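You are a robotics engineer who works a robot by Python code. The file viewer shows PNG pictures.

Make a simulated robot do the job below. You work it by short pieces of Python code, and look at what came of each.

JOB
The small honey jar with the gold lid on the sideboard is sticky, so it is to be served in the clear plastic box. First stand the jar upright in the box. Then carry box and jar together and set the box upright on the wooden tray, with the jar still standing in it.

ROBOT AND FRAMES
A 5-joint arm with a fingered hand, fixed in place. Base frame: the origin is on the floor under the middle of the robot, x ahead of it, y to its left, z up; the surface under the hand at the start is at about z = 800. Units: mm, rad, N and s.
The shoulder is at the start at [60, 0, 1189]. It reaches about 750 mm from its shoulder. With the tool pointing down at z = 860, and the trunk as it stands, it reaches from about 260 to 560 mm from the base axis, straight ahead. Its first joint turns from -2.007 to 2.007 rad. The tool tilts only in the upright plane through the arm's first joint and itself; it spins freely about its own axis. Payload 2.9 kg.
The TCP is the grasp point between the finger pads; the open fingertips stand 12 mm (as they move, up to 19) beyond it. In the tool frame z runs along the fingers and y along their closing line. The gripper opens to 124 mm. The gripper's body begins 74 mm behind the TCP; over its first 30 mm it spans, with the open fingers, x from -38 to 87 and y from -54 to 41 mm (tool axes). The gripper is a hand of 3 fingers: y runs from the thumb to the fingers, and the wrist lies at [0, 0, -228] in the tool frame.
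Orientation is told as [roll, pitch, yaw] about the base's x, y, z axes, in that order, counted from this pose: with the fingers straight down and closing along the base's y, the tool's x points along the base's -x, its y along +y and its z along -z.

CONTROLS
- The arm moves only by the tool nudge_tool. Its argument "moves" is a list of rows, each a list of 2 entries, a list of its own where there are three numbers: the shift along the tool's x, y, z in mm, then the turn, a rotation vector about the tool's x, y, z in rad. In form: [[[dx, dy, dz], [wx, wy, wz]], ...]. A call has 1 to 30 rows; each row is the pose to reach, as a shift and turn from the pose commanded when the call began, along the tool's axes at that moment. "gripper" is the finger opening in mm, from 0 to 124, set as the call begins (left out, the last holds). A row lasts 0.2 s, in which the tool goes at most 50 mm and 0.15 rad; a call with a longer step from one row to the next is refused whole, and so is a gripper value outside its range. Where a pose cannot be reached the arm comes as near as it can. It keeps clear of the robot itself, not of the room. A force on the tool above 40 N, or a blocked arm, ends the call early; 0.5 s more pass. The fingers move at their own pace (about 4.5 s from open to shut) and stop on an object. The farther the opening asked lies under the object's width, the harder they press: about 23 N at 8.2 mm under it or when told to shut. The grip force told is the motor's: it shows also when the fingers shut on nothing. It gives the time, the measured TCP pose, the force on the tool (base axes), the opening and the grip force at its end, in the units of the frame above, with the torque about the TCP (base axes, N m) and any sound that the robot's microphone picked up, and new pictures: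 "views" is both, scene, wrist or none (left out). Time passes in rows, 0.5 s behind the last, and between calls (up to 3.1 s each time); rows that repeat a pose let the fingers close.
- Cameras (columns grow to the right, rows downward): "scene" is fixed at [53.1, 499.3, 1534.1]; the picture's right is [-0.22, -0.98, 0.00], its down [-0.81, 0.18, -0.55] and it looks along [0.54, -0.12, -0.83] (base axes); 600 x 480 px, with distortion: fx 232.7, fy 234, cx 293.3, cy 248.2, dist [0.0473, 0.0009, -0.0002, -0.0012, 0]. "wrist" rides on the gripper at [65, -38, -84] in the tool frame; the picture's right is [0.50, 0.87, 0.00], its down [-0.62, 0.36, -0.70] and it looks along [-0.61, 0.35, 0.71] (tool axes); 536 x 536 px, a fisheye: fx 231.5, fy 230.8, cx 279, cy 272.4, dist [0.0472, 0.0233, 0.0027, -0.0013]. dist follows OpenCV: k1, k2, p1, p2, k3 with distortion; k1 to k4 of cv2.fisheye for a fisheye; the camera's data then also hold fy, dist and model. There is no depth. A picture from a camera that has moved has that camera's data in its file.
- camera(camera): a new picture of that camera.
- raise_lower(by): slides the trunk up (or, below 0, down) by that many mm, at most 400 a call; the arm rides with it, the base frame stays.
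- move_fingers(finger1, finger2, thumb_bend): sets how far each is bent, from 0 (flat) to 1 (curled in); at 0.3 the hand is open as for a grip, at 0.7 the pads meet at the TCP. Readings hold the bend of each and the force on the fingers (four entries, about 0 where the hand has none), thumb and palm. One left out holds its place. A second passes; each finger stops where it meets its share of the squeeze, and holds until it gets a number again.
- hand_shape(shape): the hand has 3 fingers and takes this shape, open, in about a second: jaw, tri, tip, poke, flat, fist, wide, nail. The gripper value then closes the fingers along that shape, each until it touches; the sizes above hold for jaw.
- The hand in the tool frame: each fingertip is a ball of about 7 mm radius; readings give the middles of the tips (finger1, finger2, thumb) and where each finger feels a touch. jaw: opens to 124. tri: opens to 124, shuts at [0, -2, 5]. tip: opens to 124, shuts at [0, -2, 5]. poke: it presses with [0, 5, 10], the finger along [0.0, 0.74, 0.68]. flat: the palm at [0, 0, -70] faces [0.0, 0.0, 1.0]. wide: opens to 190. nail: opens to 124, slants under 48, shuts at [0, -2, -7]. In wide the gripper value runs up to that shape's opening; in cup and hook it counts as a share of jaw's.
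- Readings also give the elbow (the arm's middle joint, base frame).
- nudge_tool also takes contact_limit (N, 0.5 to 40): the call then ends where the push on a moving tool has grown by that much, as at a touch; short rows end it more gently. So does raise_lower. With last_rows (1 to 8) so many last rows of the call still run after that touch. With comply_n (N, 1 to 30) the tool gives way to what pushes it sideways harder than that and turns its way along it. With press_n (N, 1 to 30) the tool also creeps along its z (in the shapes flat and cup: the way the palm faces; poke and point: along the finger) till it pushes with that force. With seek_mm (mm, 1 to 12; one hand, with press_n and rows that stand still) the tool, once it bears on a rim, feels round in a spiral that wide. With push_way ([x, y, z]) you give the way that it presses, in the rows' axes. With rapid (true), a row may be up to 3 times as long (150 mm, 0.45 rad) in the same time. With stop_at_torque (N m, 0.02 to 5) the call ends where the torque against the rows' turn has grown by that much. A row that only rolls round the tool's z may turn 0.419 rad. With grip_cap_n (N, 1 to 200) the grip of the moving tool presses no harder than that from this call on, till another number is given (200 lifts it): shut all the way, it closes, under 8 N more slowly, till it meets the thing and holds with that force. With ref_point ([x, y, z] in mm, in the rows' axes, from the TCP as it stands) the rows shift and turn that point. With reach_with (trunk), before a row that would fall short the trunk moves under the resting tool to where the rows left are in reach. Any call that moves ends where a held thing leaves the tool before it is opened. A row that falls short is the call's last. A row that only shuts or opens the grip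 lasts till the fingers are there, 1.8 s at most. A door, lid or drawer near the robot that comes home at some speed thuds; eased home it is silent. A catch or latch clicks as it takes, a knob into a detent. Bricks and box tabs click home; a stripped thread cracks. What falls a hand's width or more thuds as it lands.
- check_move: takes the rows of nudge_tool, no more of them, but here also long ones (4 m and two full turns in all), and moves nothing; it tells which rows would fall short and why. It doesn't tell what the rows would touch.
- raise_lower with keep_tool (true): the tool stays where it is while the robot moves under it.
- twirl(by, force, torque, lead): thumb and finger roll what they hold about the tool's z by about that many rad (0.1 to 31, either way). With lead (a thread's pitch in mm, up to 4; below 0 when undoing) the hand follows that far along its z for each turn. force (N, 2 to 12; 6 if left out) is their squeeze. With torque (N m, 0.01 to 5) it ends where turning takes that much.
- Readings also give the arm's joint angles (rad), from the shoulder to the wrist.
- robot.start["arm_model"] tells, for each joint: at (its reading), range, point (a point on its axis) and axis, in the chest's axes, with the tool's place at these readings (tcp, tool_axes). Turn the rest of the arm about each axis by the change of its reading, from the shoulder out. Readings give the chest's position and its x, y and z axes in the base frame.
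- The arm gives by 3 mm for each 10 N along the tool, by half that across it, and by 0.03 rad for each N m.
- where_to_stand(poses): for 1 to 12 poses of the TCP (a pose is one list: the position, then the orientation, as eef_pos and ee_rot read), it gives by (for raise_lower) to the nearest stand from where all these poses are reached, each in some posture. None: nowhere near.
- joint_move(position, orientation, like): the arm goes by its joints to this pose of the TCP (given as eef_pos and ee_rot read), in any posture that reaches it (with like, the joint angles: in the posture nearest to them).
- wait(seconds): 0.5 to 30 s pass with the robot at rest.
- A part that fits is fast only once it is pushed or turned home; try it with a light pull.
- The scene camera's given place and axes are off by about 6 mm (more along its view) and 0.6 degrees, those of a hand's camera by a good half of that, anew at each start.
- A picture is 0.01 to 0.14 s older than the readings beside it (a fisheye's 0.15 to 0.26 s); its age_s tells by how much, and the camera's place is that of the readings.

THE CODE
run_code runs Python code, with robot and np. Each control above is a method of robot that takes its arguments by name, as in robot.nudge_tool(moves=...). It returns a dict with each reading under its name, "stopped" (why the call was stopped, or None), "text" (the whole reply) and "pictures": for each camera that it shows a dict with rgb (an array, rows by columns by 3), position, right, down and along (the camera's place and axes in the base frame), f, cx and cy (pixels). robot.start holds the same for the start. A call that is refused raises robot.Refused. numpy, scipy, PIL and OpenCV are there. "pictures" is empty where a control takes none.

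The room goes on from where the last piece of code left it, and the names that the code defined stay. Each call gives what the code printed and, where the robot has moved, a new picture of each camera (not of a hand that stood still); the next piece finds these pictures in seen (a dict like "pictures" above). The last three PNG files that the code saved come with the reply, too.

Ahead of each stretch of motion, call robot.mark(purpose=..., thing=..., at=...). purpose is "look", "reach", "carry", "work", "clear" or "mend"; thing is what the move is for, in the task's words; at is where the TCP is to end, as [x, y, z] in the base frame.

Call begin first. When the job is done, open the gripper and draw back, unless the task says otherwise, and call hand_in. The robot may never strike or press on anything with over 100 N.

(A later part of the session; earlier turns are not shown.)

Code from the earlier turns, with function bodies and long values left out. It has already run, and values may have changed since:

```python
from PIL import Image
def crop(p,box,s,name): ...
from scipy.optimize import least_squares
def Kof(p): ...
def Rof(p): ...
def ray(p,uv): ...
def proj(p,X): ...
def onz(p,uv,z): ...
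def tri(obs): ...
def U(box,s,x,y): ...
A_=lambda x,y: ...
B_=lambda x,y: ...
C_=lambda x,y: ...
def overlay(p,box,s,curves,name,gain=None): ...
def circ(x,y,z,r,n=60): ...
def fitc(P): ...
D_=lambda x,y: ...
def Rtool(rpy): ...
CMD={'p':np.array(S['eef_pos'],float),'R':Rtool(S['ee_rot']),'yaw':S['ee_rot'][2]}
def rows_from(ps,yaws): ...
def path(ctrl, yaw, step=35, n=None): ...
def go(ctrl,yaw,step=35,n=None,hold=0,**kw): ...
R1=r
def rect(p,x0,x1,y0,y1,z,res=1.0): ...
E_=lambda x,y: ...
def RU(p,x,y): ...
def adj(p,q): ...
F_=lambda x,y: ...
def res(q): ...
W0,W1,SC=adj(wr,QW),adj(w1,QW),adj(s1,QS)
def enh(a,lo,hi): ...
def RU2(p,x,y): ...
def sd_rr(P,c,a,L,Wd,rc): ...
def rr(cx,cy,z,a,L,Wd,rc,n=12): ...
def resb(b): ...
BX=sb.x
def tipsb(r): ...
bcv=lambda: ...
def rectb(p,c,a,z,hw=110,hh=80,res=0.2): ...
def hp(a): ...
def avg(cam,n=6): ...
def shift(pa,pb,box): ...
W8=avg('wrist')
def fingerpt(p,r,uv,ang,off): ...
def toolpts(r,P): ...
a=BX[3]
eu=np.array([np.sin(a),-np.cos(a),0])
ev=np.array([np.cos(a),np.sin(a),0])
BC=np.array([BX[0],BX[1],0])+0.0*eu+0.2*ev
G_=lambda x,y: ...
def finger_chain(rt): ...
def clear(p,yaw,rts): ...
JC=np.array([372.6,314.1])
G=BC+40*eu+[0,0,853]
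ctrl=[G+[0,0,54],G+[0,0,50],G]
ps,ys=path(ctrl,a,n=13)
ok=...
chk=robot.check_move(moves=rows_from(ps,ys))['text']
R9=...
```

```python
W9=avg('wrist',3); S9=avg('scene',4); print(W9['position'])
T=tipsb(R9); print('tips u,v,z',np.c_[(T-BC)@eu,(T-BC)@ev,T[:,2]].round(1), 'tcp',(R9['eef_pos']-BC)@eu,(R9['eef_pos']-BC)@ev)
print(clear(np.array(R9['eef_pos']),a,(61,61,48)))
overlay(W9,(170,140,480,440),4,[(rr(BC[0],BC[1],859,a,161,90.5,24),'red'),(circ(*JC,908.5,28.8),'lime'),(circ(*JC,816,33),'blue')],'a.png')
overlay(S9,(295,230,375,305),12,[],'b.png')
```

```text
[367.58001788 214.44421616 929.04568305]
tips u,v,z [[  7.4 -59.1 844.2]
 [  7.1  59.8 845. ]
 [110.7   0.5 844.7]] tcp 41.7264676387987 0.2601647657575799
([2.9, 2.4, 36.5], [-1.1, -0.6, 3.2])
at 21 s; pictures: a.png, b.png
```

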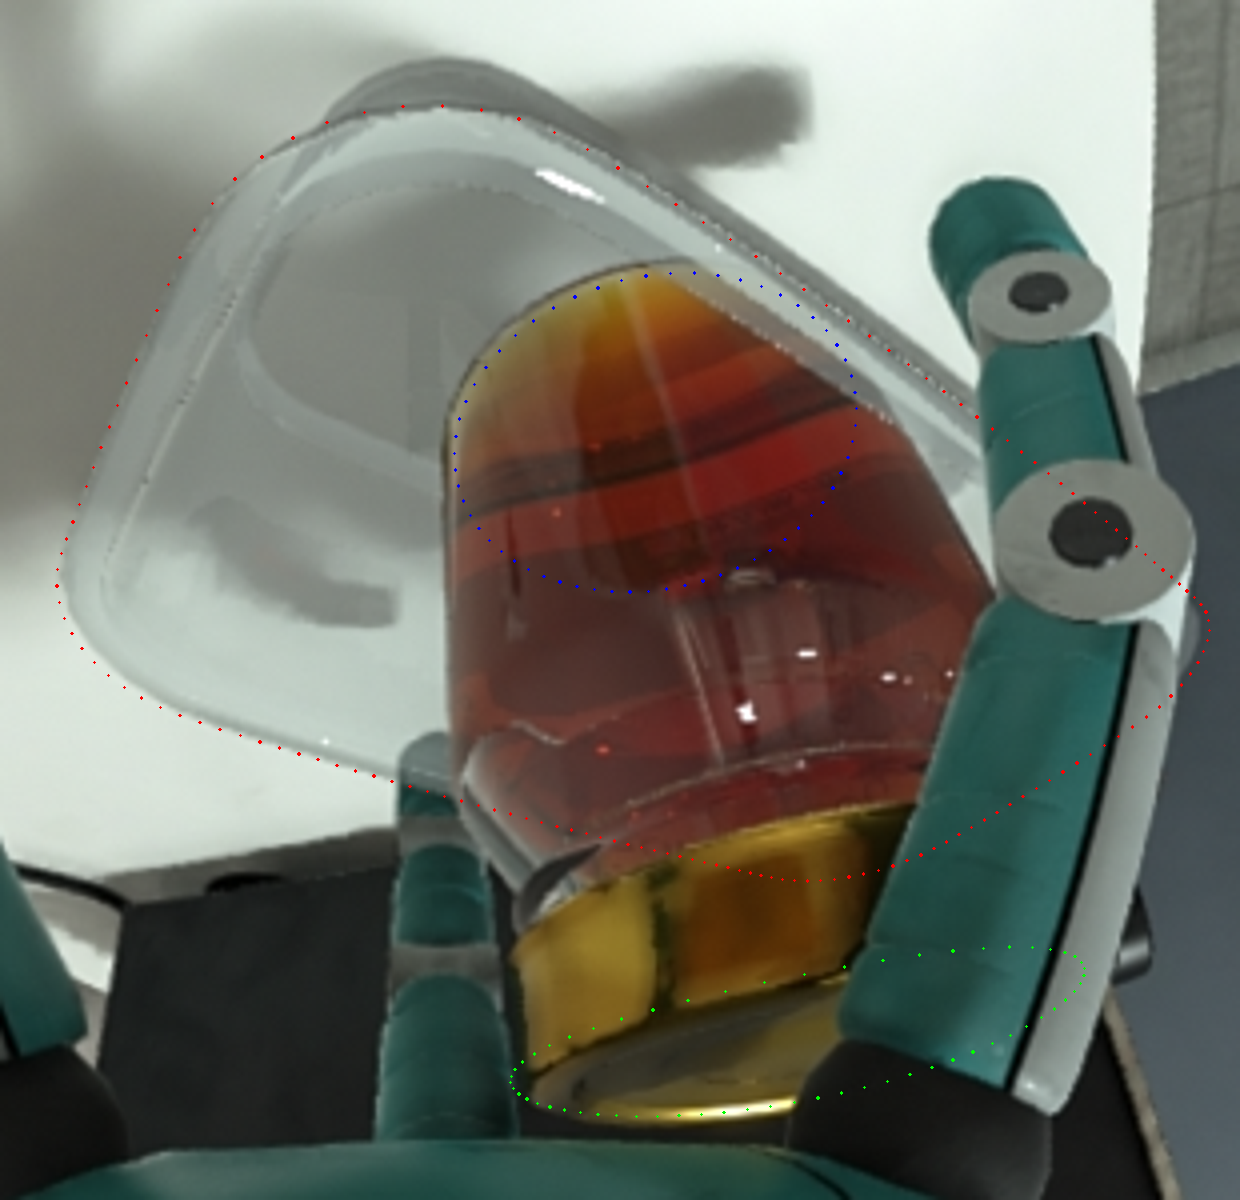

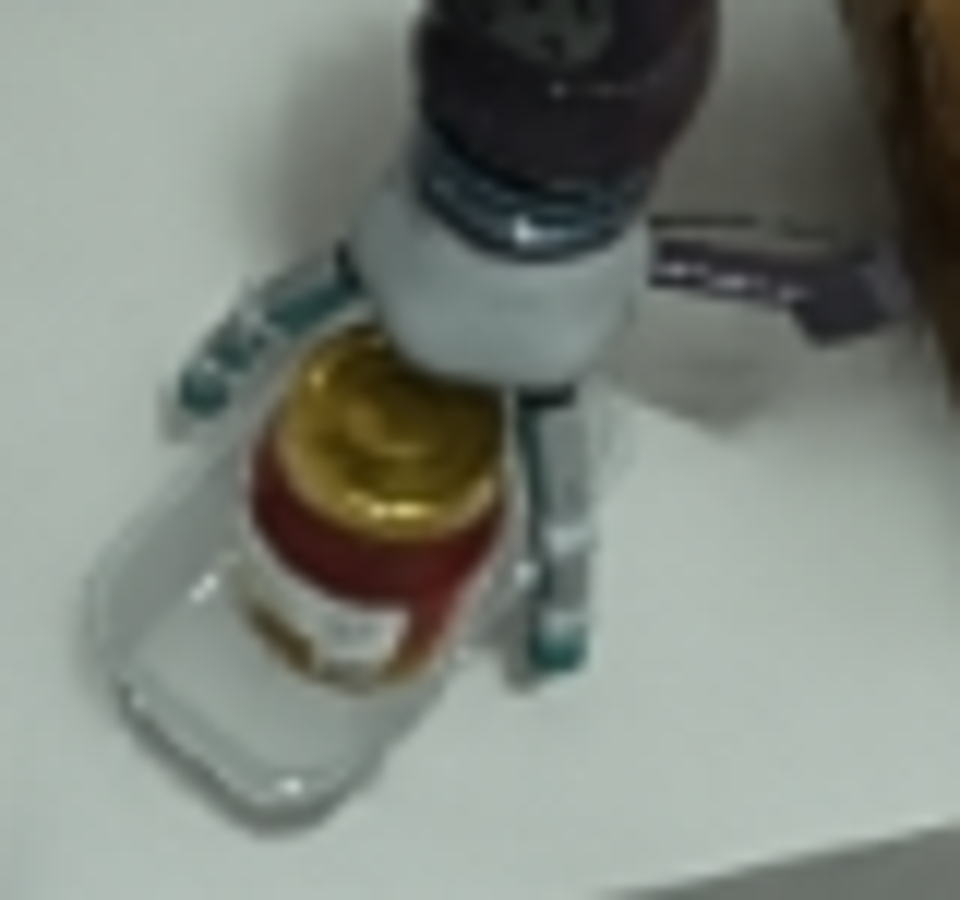

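```python
CMD.update(p=np.array(R9['eef_pos'],float),R=Rtool([0,0,0.629]),yaw=0.629)
robot.mark(purpose='reach',thing='clear plastic box',at=[396,282,851])
R10=go([CMD['p']+[0,0,2]],0.629,n=1,hold=11,gripper=62,grip_cap_n=17)
```

```text
time: 24.4
eef_pos: [394.3, 282.0, 851.1]
ee_rot: [-0.003, 0.003, 0.629]
wrist_force: [0.2, 0.1, -1.6]
mean force: [-0.26, -0.18, -0.2]
ft_torque: [-0.22, -0.13, 0.03]
grip_width: 81.0
gripper_force: 17.1
shape: jaw
bend: [0.4, 0.41, 0.48]
finger forces: [18.5, 18.3, 0.0, 0.0, 7.6, 0.1]
fingertips: [[46.4, 27.0, 5.1], [-43.6, 25.5, 5.5], [0.1, -39.8, 4.8]]
touch: [[46.5, 27.8, -5.4], [-44.4, 27.8, -4.8], [-0.4, -38.2, -6.0]]
joint angles: [-0.698, 1.232, 0.0, 1.354, 0.0, 0.557, -1.501]
elbow: [281.9, 185.5, 1253.8]
joints allow a turn about the tool's z of: [4.363, -1.396]
trunk travel left (down, up): [-730.0, 260.0]
chest position: [0.2, 4.0, 1188.7]
chest axes: [[1.0, 0.0, -0.0012], [0.0, 1.0, -0.0029], [0.0012, 0.0029, 1.0]]
at 24 s; pictures: scene, wrist
```

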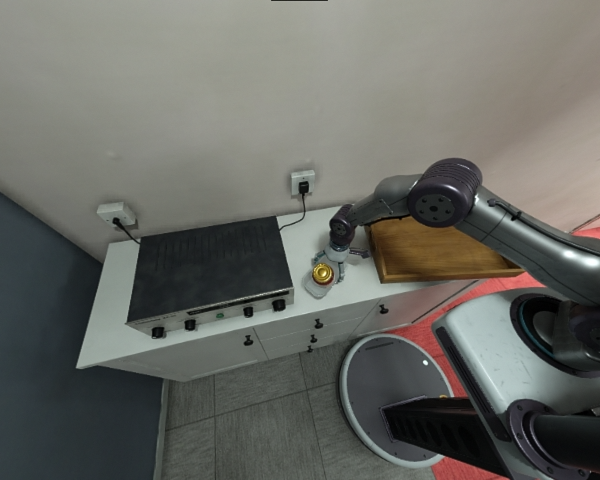

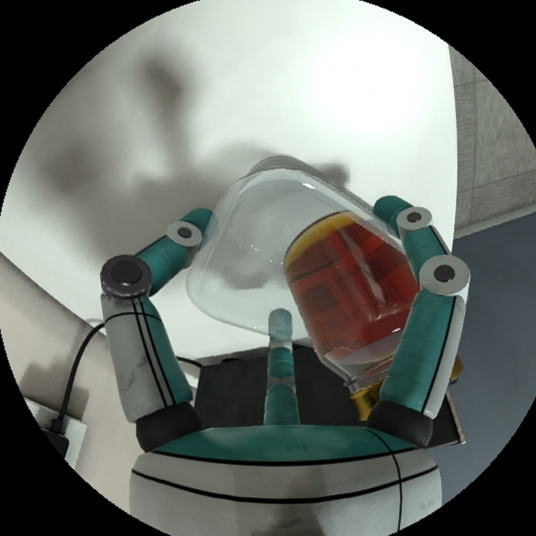

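```python
W10=avg('wrist',3); S10=avg('scene',4); print(W10['position'])
overlay(W10,(170,140,480,440),4,[(rr(BC[0],BC[1],859,a,161,90.5,24),'red'),(circ(*JC,908.5,28.8),'lime'),(circ(*JC,816,33),'blue'),(tipsb(R10),'magenta')],'a.png')
overlay(S10,(295,230,375,305),12,[],'b.png')
w=robot.wait(seconds=0.5); print(w['text'])
```

```text
[367.38300159 215.14543754 932.14784159]
time: 24.9
eef_pos: [394.3, 282.0, 851.2]
ee_rot: [-0.003, 0.003, 0.629]
wrist_force: [0.0, -0.5, -1.9]
mean force: [-0.02, 0.44, -1.37]
ft_torque: [-0.16, -0.14, -0.01]
grip_width: 81.0
gripper_force: 17.1
shape: jaw
bend: [0.4, 0.41, 0.48]
finger forces: [18.5, 18.2, 0.0, 0.0, 7.5, 0.1]
fingertips: [[46.4, 27.0, 5.1], [-43.6, 25.5, 5.5], [0.2, -39.1, 5.7]]
touch: [[45.9, 28.0, -4.6], [-44.4, 28.2, -5.1], [0.6, -37.9, -6.1]]
joint angles: [-0.698, 1.232, 0.0, 1.354, 0.0, 0.557, -1.501]
elbow: [280.2, 185.8, 1256.0]
trunk travel left (down, up): [-730.0, 260.0]
chest position: [0.2, 4.0, 1188.7]
chest axes: [[1.0, 0.0, -0.0012], [0.0, 1.0, -0.0029], [0.0012, 0.0029, 1.0]]
at 25 s; pictures: scene, wrist, a.png, b.png
```

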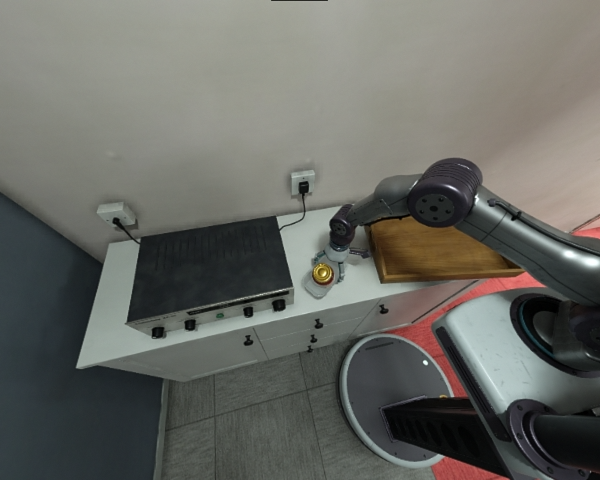

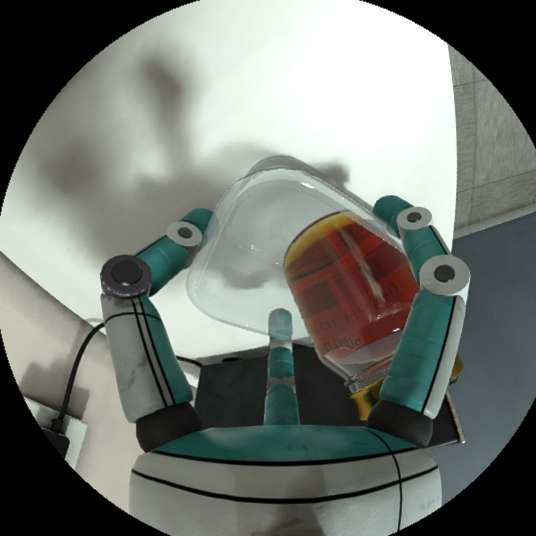

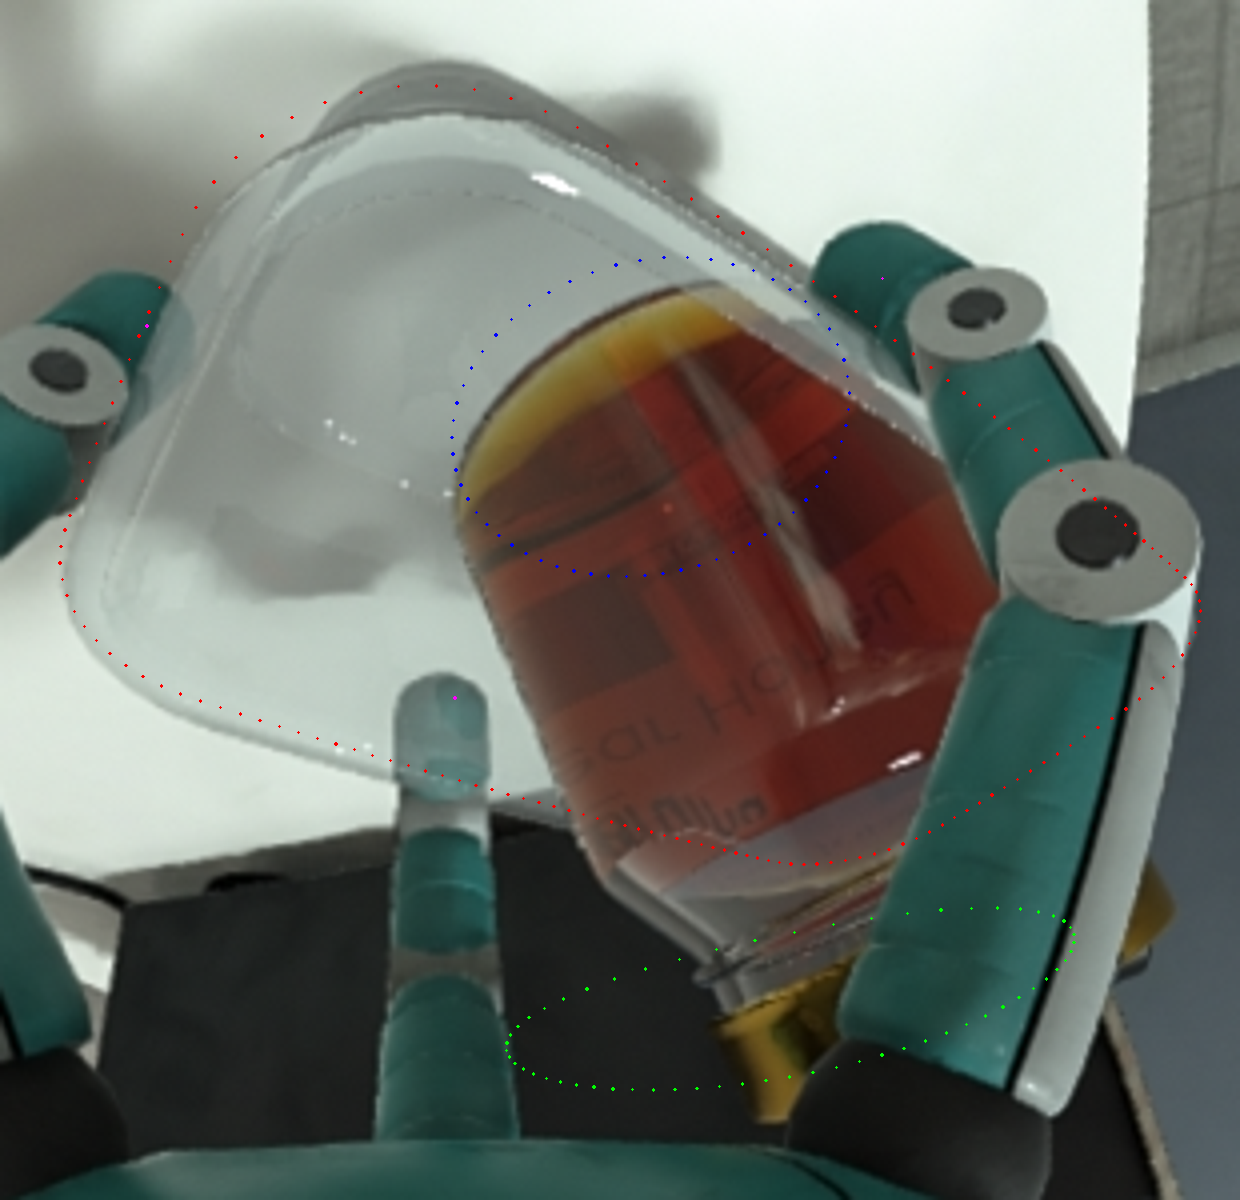

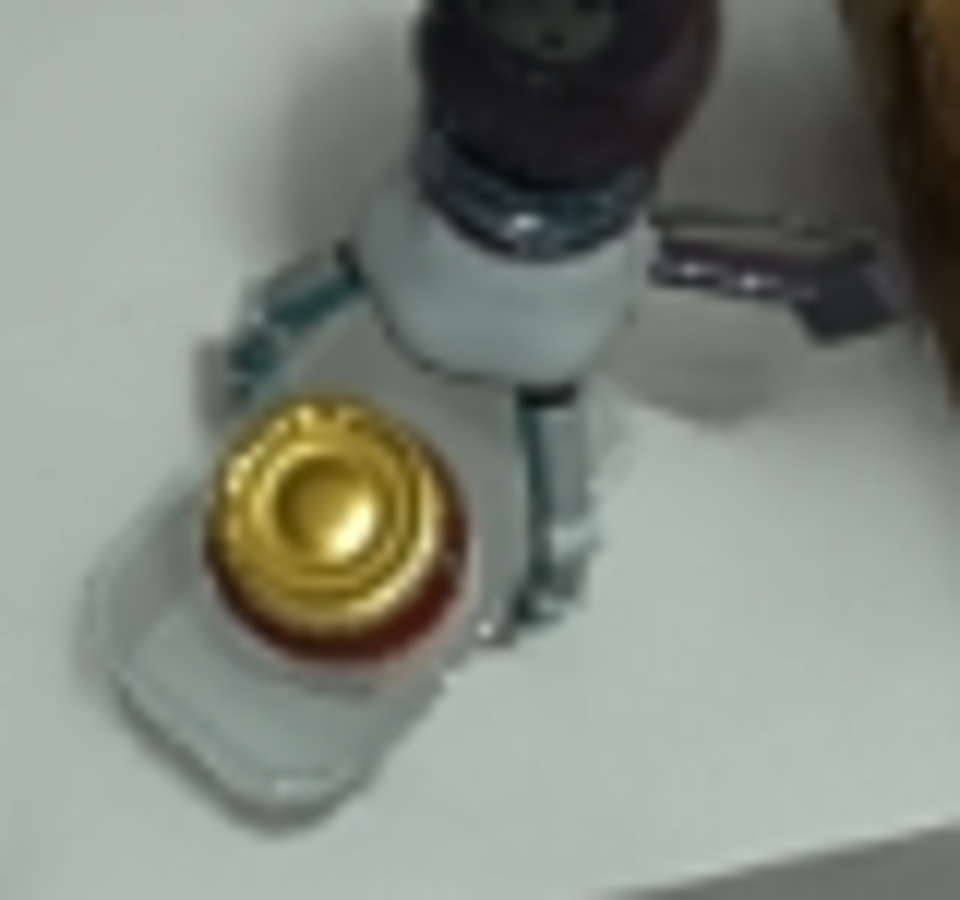

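```python
H_=lambda x,y:U((170,140),4,x,y); I_=lambda x,y:U((295,230),12,x,y)
def raymin(p,uv,base,ax,R,h0,h1,f):
    d=ray(p,uv); t=np.arange(40,520,0.5); P=p['position']+t[:,None]*d-base; h=P@ax; rr_=np.linalg.norm(P-h[:,None]*ax,axis=1)
    qx=rr_-(R-f); qy=np.abs(h-(h0+h1)/2)-((h1-h0)/2-f)
    return (np.hypot(np.maximum(qx,0),np.maximum(qy,0))+np.minimum(np.maximum(qx,qy),0)-f).min()
b9=[(443,450),(445,600),(450,750),(450,395),(490,335),(560,288),(620,266),(685,259),(910,440),(950,515),(990,590)]
l9=[(517,950),(527,1075),(560,1105),(680,1122),(780,1110)]
b10=[(458,525),(490,615),(530,715),(570,810),(598,870),(456,480),(480,420),(530,368),(600,320),(660,293),(715,282)]
l10=[(722,1030),(755,1112),(775,1122),(1175,908),(1152,865),(1140,950)]
def pose(q): ax=np.array([0,0,1.])+q[3]*eu+q[4]*ev; return BC+q[0]*eu+q[1]*ev+[0,0,q[2]],ax/np.linalg.norm(ax)
def resj(q):
    R,Hh,f,Rl=q[:4]; e=[(Hh-96)/1.5,(f-5)/2,(Rl-28.8)/0.3]
    for p,s,b,l,c,qq in ((W9,S9,b9,l9,(392,425),q[4:9]),(W10,S10,b10,l10,(325,512),q[9:14])):
        base,ax=pose(qq)
        e+=[raymin(p,H_(*u),base,ax,R,0,85,f)/0.4 for u in b]+[raymin(p,H_(*u),base,ax,Rl,Hh-15,Hh,1.5)/0.4 for u in l]
        e+=list((proj(s,base+Hh*ax)[0]-I_(*c)-q[14:16])/0.25)
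    return np.r_[e,q[14:16]/0.5]
sj=least_squares(resj,[34,96,5,28.8,2,0,812,0,0,0,0,814,-0.35,0,0,0],diff_step=None,x_scale='jac',method='lm')
print(sj.x.round(2)); print(sj.fun.round(1))
for qq in (sj.x[4:9],sj.x[9:14]):
    base,ax=pose(qq); th=np.arccos(ax[2]); R,f=sj.x[0],sj.x[2]
    print('tilt',np.degrees(th),'lowest z',base[2]+f*np.cos(th)-(R-f)*np.sin(th)-f,'lid',base+sj.x[1]*ax)
im=Image.new('RGB',(1100,1300))
im.paste(Image.fromarray(enh(rectb(W9,BC[:2],a,859,hh=65),90,240)),(0,0)); im.paste(Image.fromarray(enh(rectb(W10,BC[:2],a,859,hh=65),90,240)),(0,650)); im.save('a.png')
im=Image.new('RGB',(1100,1300))
im.paste(Image.fromarray(enh(rectb(W9,BC[:2],a,804,hh=65),110,190)),(0,0)); im.paste(Image.fromarray(enh(rectb(W10,BC[:2],a,804,hh=65),130,210)),(0,650)); im.save('b.png')
```

```text
[ 35.09  97.34   2.99  28.44   1.56   1.34 811.68  -0.01  -0.01   1.12   2.36 815.69  -0.35  -0.03  -0.29  -0.99]
[ 0.9 -1.  -1.2 -0.8 -0.  -0.3  1.2  1.  -0.3 -0.3 -0.4  0.8 -0.1 -0.3  0.9 -0.4 -1.2  1.   0.7  0.8 -0.6 -1.1  0.1  0.6  0.3 -0.7  0.3  1.2 -0.1
 -0.5 -0.1 -0.3 -0.7 -0.1  0.2 -0.5 -0.8  0.3 -1.1 -0.4 -0.6 -2. ]
tilt 0.7720205289587093 lowest z 811.2485096044652 lid [371.73683569 315.10035391 909.01668927]
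tilt 19.404499683568083 lowest z 804.8570883752892 lid [352.32393441 340.12749118 907.50646279]
at 25 s; pictures: a.png, b.png
```

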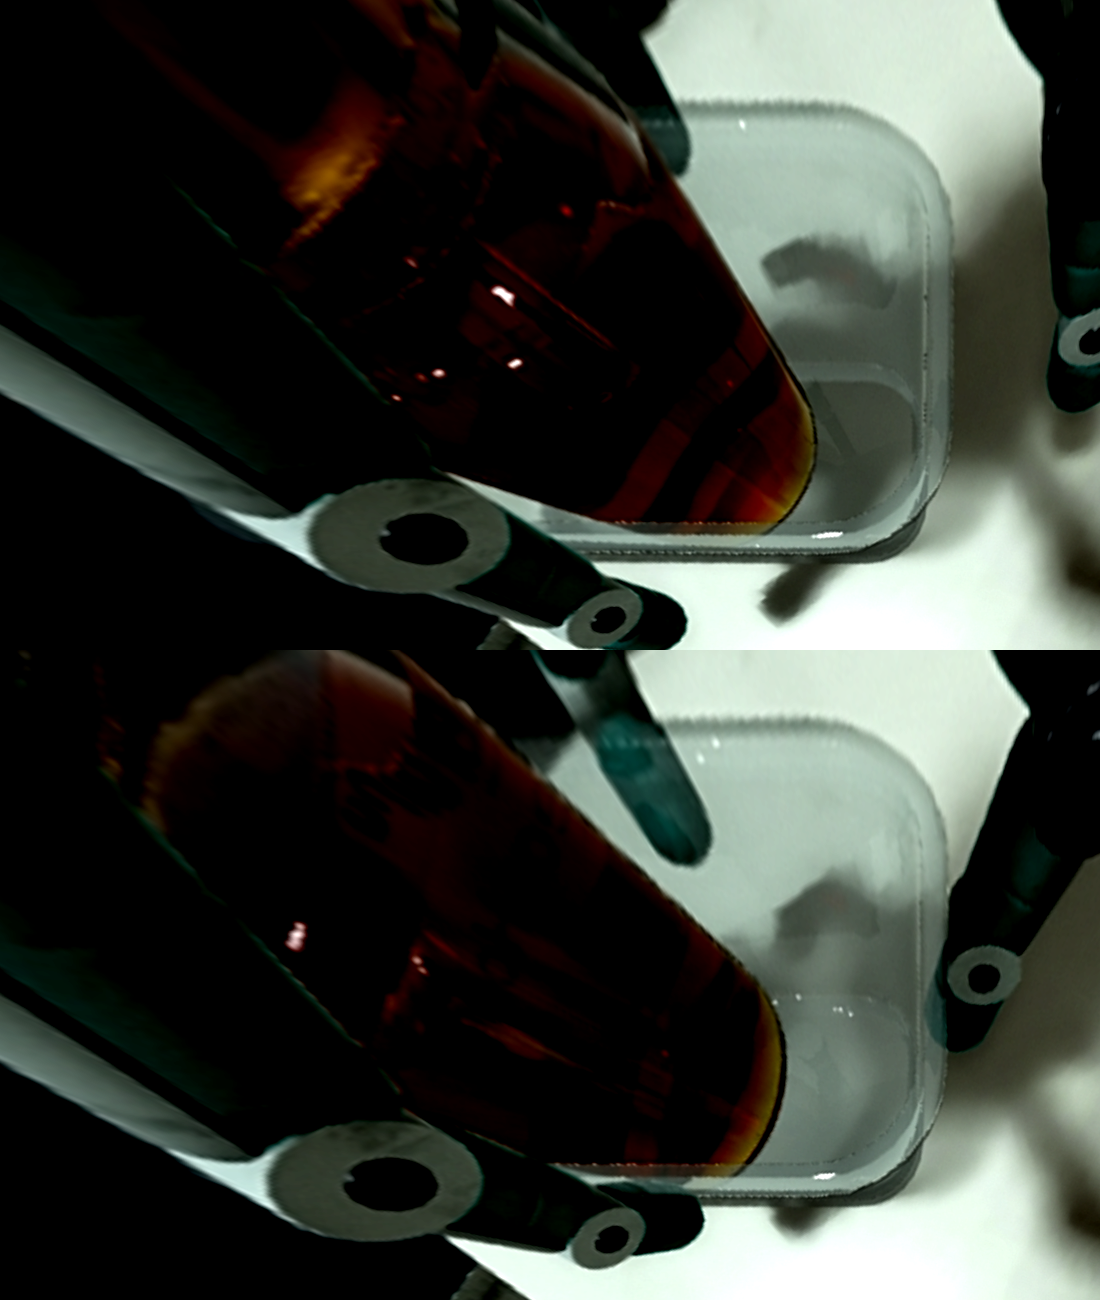

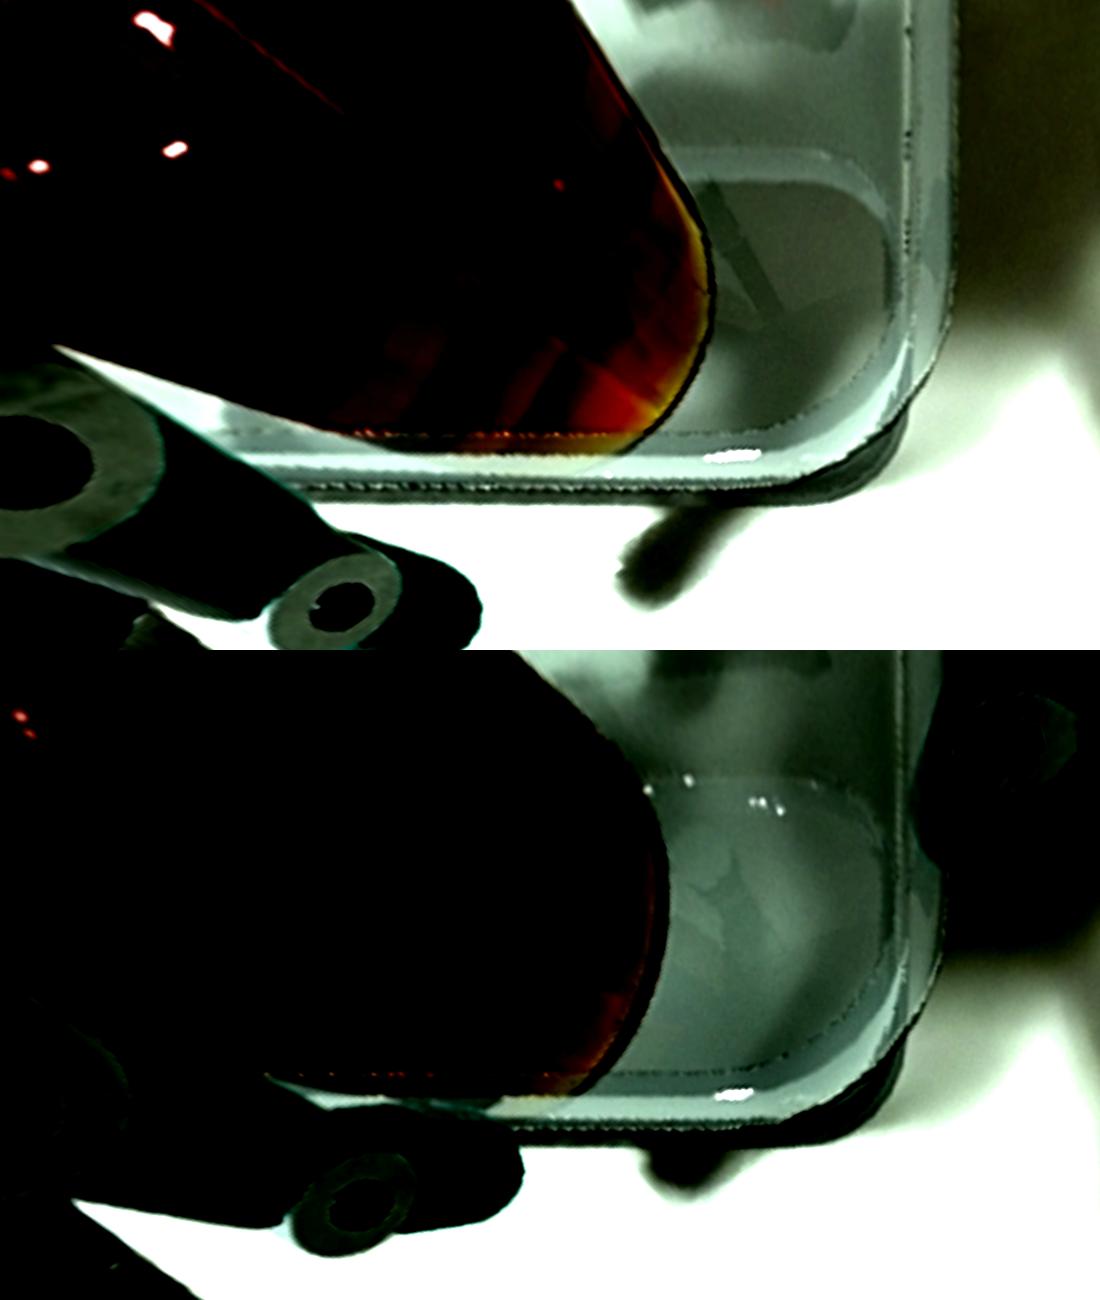

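```python
JB,JA=pose([0.5,0.8,812.5,-0.35,-0.01])
def jar_sd(P,base,ax):
    d=P-base; h=d@ax; r_=np.linalg.norm(d-h[:,None]*ax,axis=1)
    def cyl(R,h0,h1):
        qx=r_-R; qy=np.abs(h-(h0+h1)/2)-(h1-h0)/2
        return np.hypot(np.maximum(qx,0),np.maximum(qy,0))+np.minimum(np.maximum(qx,qy),0)
    return np.minimum.reduce([cyl(35,0,70),cyl(31,0,75),cyl(28.6,0,97)])
def clear2(p,yaw,rts,base,ax):
    R=Rtool([0,0,yaw]); oj=[];ob=[]
    for ang,rt in zip((np.pi/6,5*np.pi/6,-np.pi/2),rts):
        c=finger_chain(rt); P=p+np.c_[c[:,0]*np.cos(ang),c[:,0]*np.sin(ang),c[:,1]]@R.T
        oj.append(round(float((jar_sd(P,base,ax)-c[:,2]).min()),1))
        ob.append(round(float((np.hypot(sd_rr(P,BC[:2],a,161,90.5,24),np.maximum(np.abs(P[:,2]-857.5)-2,0))-c[:,2]).min()),1))
    return oj,ob
def at(u,v,z): return BC+u*eu+v*ev+np.array([0,0,z])
p0=CMD['p'].copy(); print(p0)
ps,ys=path([at(41,0,905),at(30,0,906),at(-29,0,902)],0.105,n=12)
ps=np.r_[[p0]*3,ps]; ys=np.r_[[CMD['yaw']]*3,ys]; ok=True
for i,(p,y) in enumerate(zip(ps,ys)):
    g=13.5*0.2*(i+2); rts=(min(68,53+g),min(68,51+g),min(68,39+g)); c=clear2(p,y,rts,JB,JA); print(p.round(),round(y,2),c)
    if i>=3: ok&=min(c[0])>2 and min(c[1])>1
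if ok:
    robot.mark(purpose='mend',thing='honey jar',at=ps[-1].round().tolist())
    R11=robot.nudge_tool(moves=rows_from(ps,ys),gripper=122); print(R11['text'])
    CMD.update(p=ps[-1].copy(),R=Rtool([0,0,0.105]),yaw=0.105)
```

```text
[395.8 281.7 851.3]
[396. 282. 851.] 0.63 ([13.0, 11.4, 49.4], [-2.8, -3.6, -0.2])
[396. 282. 851.] 0.63 ([14.6, 13.0, 51.9], [-1.0, -1.8, 2.1])
[396. 282. 851.] 0.63 ([16.4, 14.6, 54.5], [0.8, 0.1, 4.4])
[396. 282. 853.] 0.62 ([17.5, 17.1, 57.7], [2.6, 2.4, 6.6])
[396. 282. 859.] 0.59 ([17.2, 21.0, 62.0], [3.5, 6.0, 8.6])
[395. 282. 868.] 0.55 ([16.1, 24.6, 67.0], [3.5, 9.3, 11.0])
[394. 284. 879.] 0.49 ([14.1, 28.3, 71.6], [9.5, 15.6, 16.5])
[392. 287. 891.] 0.43 ([10.9, 31.3, 73.7], [19.8, 25.4, 23.9])
[386. 295. 900.] 0.37 ([11.3, 31.6, 69.3], [28.0, 33.4, 28.8])
[378. 306. 903.] 0.3 ([8.4, 30.7, 59.6], [30.9, 36.5, 31.1])
[371. 316. 903.] 0.24 ([11.3, 30.0, 47.8], [31.5, 37.2, 34.8])
[364. 325. 903.] 0.19 ([17.4, 29.7, 37.4], [31.1, 37.0, 34.2])
[359. 332. 903.] 0.14 ([23.8, 30.0, 29.5], [30.5, 36.7, 32.7])
[355. 337. 902.] 0.12 ([28.6, 29.8, 24.4], [30.9, 36.4, 31.8])
[354. 339. 902.] 0.1 ([30.4, 29.7, 22.7], [31.2, 36.3, 31.5])
time: 29.8
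eef_pos: [353.9, 339.0, 901.5]
ee_rot: [-0.001, -0.003, 0.11]
wrist_force: [-0.1, -1.4, -0.8]
ft_torque: [-0.01, -0.02, 0.01]
grip_width: 120.4
gripper_force: 0.0
shape: jaw
bend: [0.31, 0.31, 0.31]
finger forces: [0.0, 0.0, 0.0, 0.0, 0.0, 0.1]
fingertips: [[59.2, 33.9, 3.7], [-58.5, 33.8, 5.0], [0.2, -68.5, 4.1]]
joint angles: [-0.855, 1.117, 0.0, 1.353, 0.0, 0.668, -0.824]
elbow: [243.9, 208.3, 1289.9]
joints allow a turn about the tool's z of: [3.665, -2.094]
trunk travel left (down, up): [-730.0, 260.0]
chest position: [0.8, 3.4, 1188.6]
chest axes: [[1.0, 0.0, -0.0005], [0.0, 1.0, -0.0027], [0.0005, 0.0027, 1.0]]
at 30 s; pictures: scene, wrist
```

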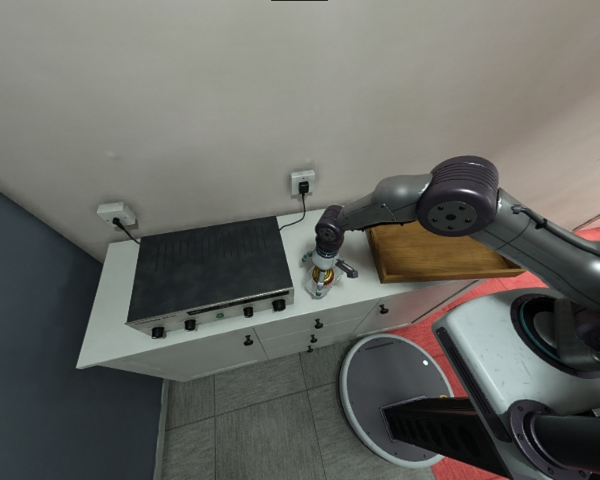

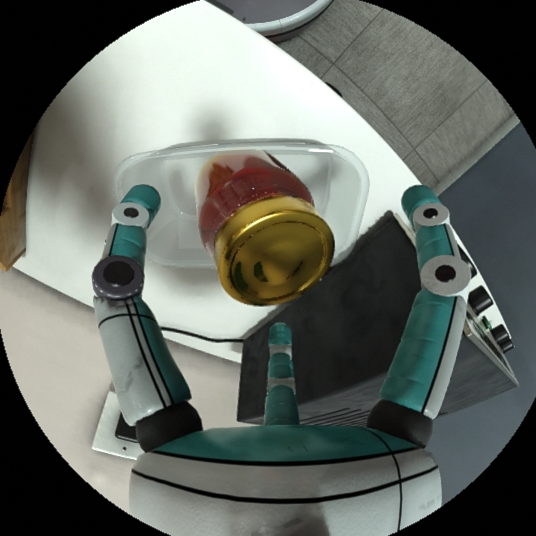

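```python
W11=avg('wrist',3); S11=avg('scene',3); print(W11['position'])
def jcirc(base,ax,h,r):
    e1=np.cross(ax,ev); e1/=np.linalg.norm(e1); e2=np.cross(ax,e1); t=np.linspace(0,2*np.pi,70)
    return base+h*ax+r*(np.cos(t)[:,None]*e1+np.sin(t)[:,None]*e2)
def jcv(base,ax): return [(jcirc(base,ax,97,28.4),'lime'),(jcirc(base,ax,66,34.7),'cyan'),(jcirc(base,ax,3,34.7),'blue')]
overlay(W11,(100,120,390,320),5,[(rr(BC[0],BC[1],859,a,161,90.5,24),'red')],'a.png')
Image.fromarray(enh(rectb(W11,BC[:2],a,859),90,250)).save('b.png')
```

```text
[295.32636961 294.57029222 982.66329653]
at 30 s; pictures: a.png, b.png
```

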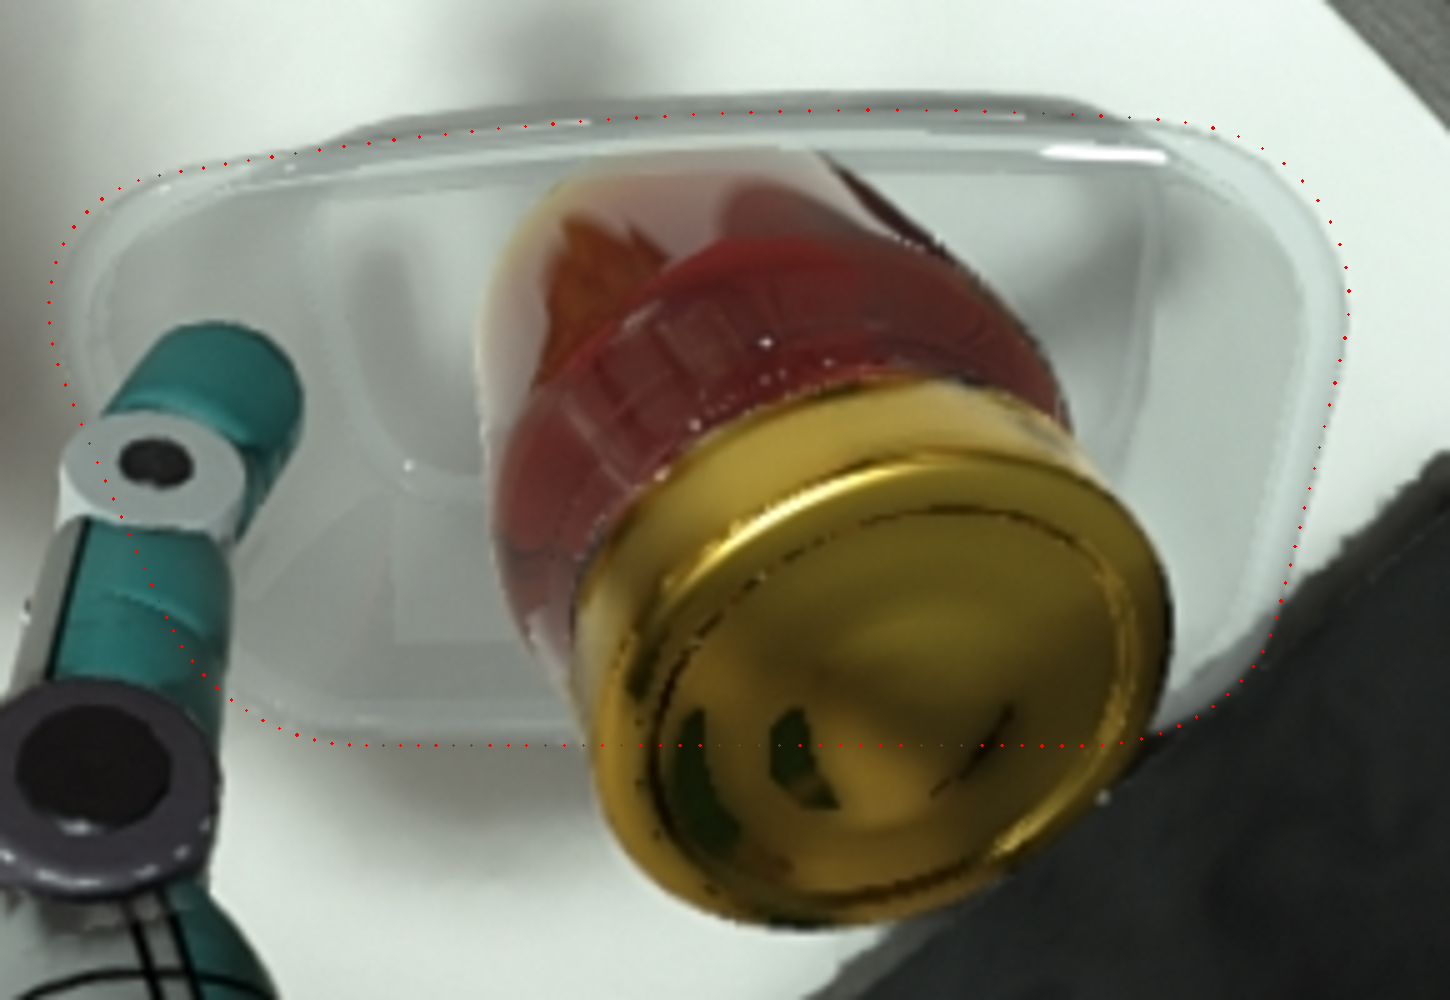

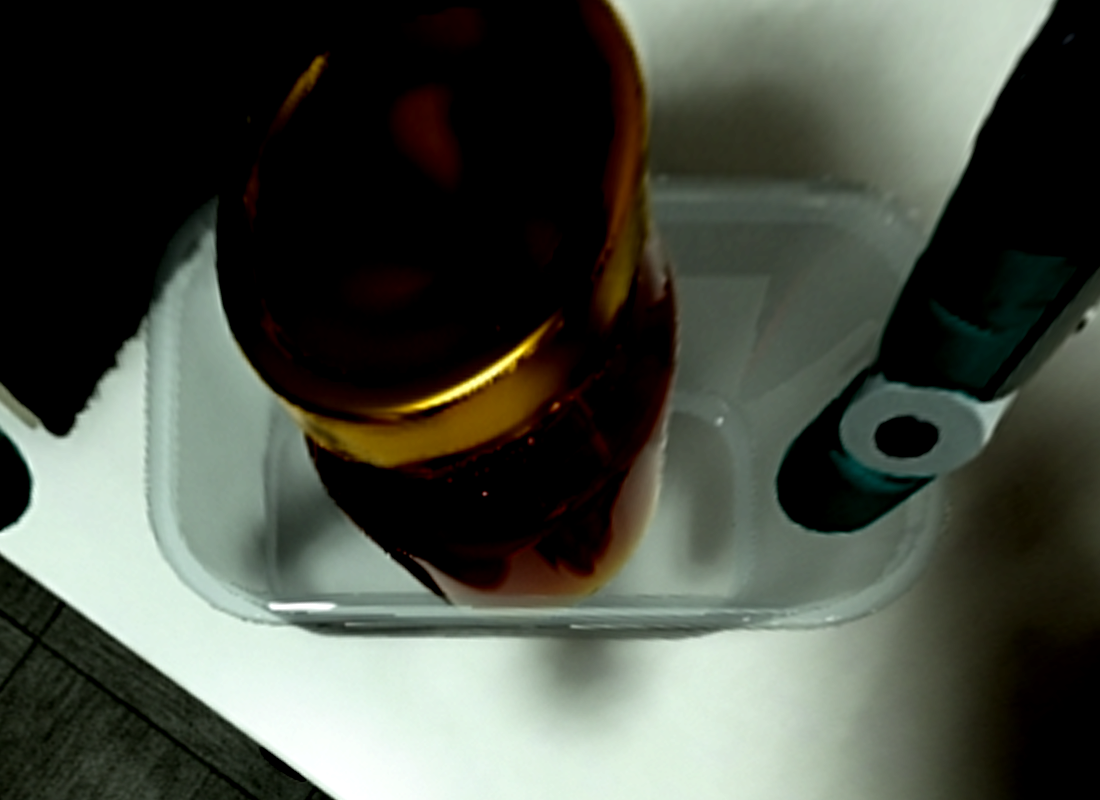

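```python
K_=lambda x,y:U((100,120),5,x,y)
def fitjar(p,body,lid,q0,zprior=(812,2),vprior=(0.3,1.0)):
    def f(q):
        base,ax=pose(q)
        return np.r_[[raymin(p,u,base,ax,q[5],0,70,3)/0.4 for u in body],[raymin(p,u,base,ax,28.5,82,97,1.5)/0.4 for u in lid],(q[2]-zprior[0])/zprior[1],(q[1]-vprior[0])/vprior[1],(q[5]-34.7)/0.7]
    s=least_squares(f,list(q0)+[34.7],x_scale='jac',method='lm'); base,ax=pose(s.x); L=base+97*ax
    print('base uvz',s.x[:3].round(1),'lean u,v deg',np.degrees(np.arctan(s.x[3:5])).round(1),'R',s.x[5].round(1),'lid uvz',round((L-BC)@eu,1),round((L-BC)@ev,1),L[2].round(1),'max res',np.abs(s.fun).max().round(1))
    return base,ax
JB,JA=fitjar(W11,[K_(*u) for u in [(474,340),(490,265),(530,205),(485,450),(492,530),(840,165),(900,215),(970,272),(1030,335)]],
 [K_(*u) for u in [(570,630),(585,740),(610,830),(690,903),(800,930),(900,918),(1010,870),(1110,790),(1170,660),(1160,560),(1110,485),(950,378),(820,385),(700,445),(610,525)]],[0.5,0.5,812,-0.3,0])
overlay(W11,(100,120,390,320),5,jcv(JB,JA),'a.png')
for u in (-27,-25,-23):
  for z in (902,904): print(u,z,clear2(at(u,0,z),0.105,(40.5,)*3,JB,JA))
```

```text
base uvz [  3.    0.1 813.6] lean u,v deg [-19.1  -0.8] R 34.2 lid uvz -28.7 -1.2 905.3 max res 1.6
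-27 902 ([3.5, 5.4, -0.8], [34.2, 30.2, 37.4])
-27 904 ([3.7, 5.5, 0.6], [36.0, 32.2, 39.1])
-25 902 ([1.7, 5.4, 0.3], [35.1, 30.2, 37.4])
-25 904 ([1.9, 5.5, 1.7], [36.9, 32.2, 39.1])
-23 902 ([-0.0, 5.5, 0.8], [36.1, 30.2, 37.4])
-23 904 ([0.2, 5.6, 2.6], [37.8, 32.2, 39.1])
at 30 s; pictures: a.png
```

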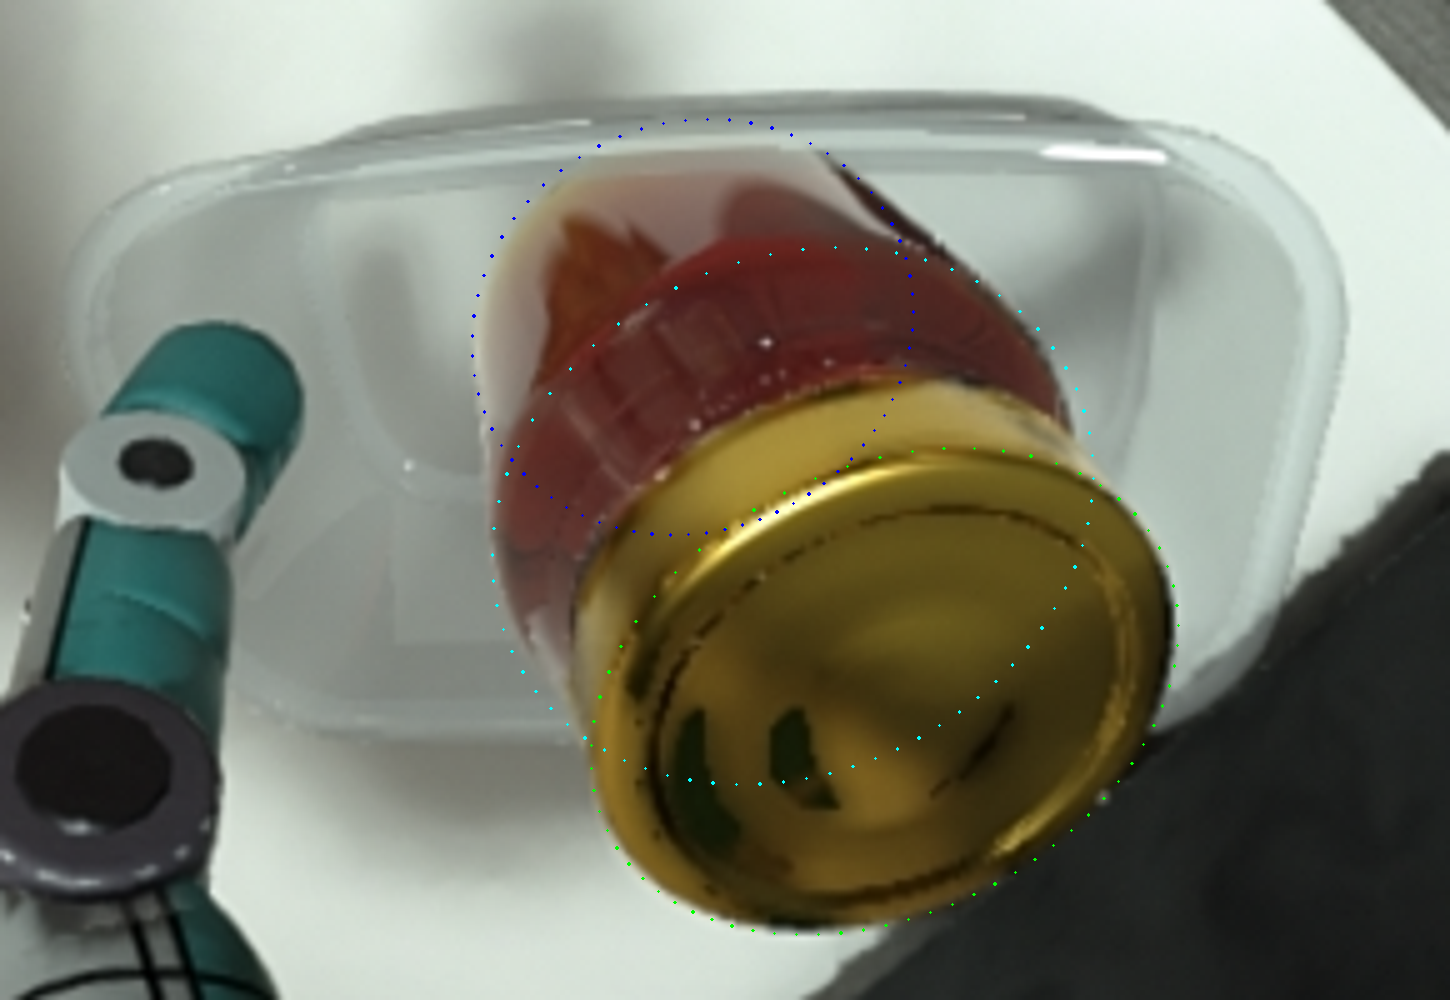

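```python
CMD.update(p=np.array([353.9,339.0,901.8]))
def seq(legs):
    keep=dict(CMD); P=[];Y=[]
    for ctrl,yaw,n in legs:
        ps,ys=path(ctrl,yaw,n=n); P+=list(ps); Y+=list(ys); CMD.update(p=ps[-1].copy(),yaw=yaw)
    CMD.update(keep); return np.array(P),np.array(Y)
def run(ps,ys,**kw):
    r=robot.nudge_tool(moves=rows_from(ps,ys),**kw); print(r['text'])
    if r['stopped'] is None: CMD.update(p=ps[-1].copy(),R=Rtool([0,0,ys[-1]]),yaw=ys[-1])
    else: CMD.update(p=np.array(r['eef_pos'],float))
    d=np.array(r['eef_pos'])-BC; print('tcp u,v',round(d@eu,1),round(d@ev,1)); return r
ps,ys=seq([([at(-25,-0.5,903.5)],0.105,8),([at(-1,0,905)],0.105,8)])
robot.mark(purpose='mend',thing='honey jar',at=ps[-1].round().tolist())
R12=run(ps,ys,gripper=64,grip_cap_n=200)
```

```text
time: 34.5
eef_pos: [368.4, 317.9, 905.6]
ee_rot: [-0.001, -0.004, 0.11]
wrist_force: [-1.6, 0.1, 0.2]
ft_torque: [0.01, 0.01, 0.02]
grip_width: 64.1
gripper_force: 0.1
shape: jaw
bend: [0.5, 0.49, 0.49]
finger forces: [1.5, 0.0, 0.0, 0.0, 0.0, 0.0]
fingertips: [[32.9, 19.4, 4.7], [-34.2, 19.3, 5.1], [0.7, -39.8, 5.5]]
touch: [[28.1, 16.9, 4.4], -, -]
joint angles: [-0.796, 1.096, 0.0, 1.391, 0.0, 0.651, -0.885]
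elbow: [256.9, 196.6, 1291.9]
joints allow a turn about the tool's z of: [3.84, -2.094]
trunk travel left (down, up): [-730.0, 260.0]
chest position: [0.6, 3.3, 1188.6]
chest axes: [[1.0, 0.0, -0.0004], [0.0, 1.0, -0.0026], [0.0004, 0.0026, 1.0]]
tcp u,v -3.7 -0.6
at 35 s; pictures: scene, wrist
```

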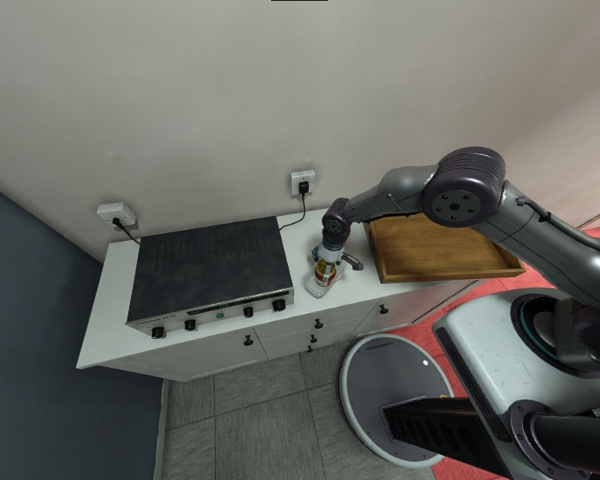

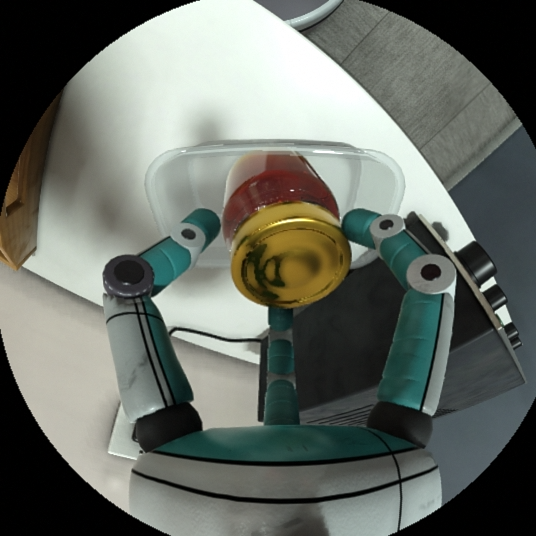

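```python
W12=avg('wrist',3); print(W12['position'])
overlay(W12,(130,120,420,320),5,[(rr(BC[0],BC[1],859,a,161,90.5,24),'red')],'a.png')
Image.fromarray(enh(rectb(W12,BC[:2],a,859),90,250)).save('b.png')
```

```text
[311.61765426 273.76879813 985.05759635]
at 35 s; pictures: a.png, b.png
```

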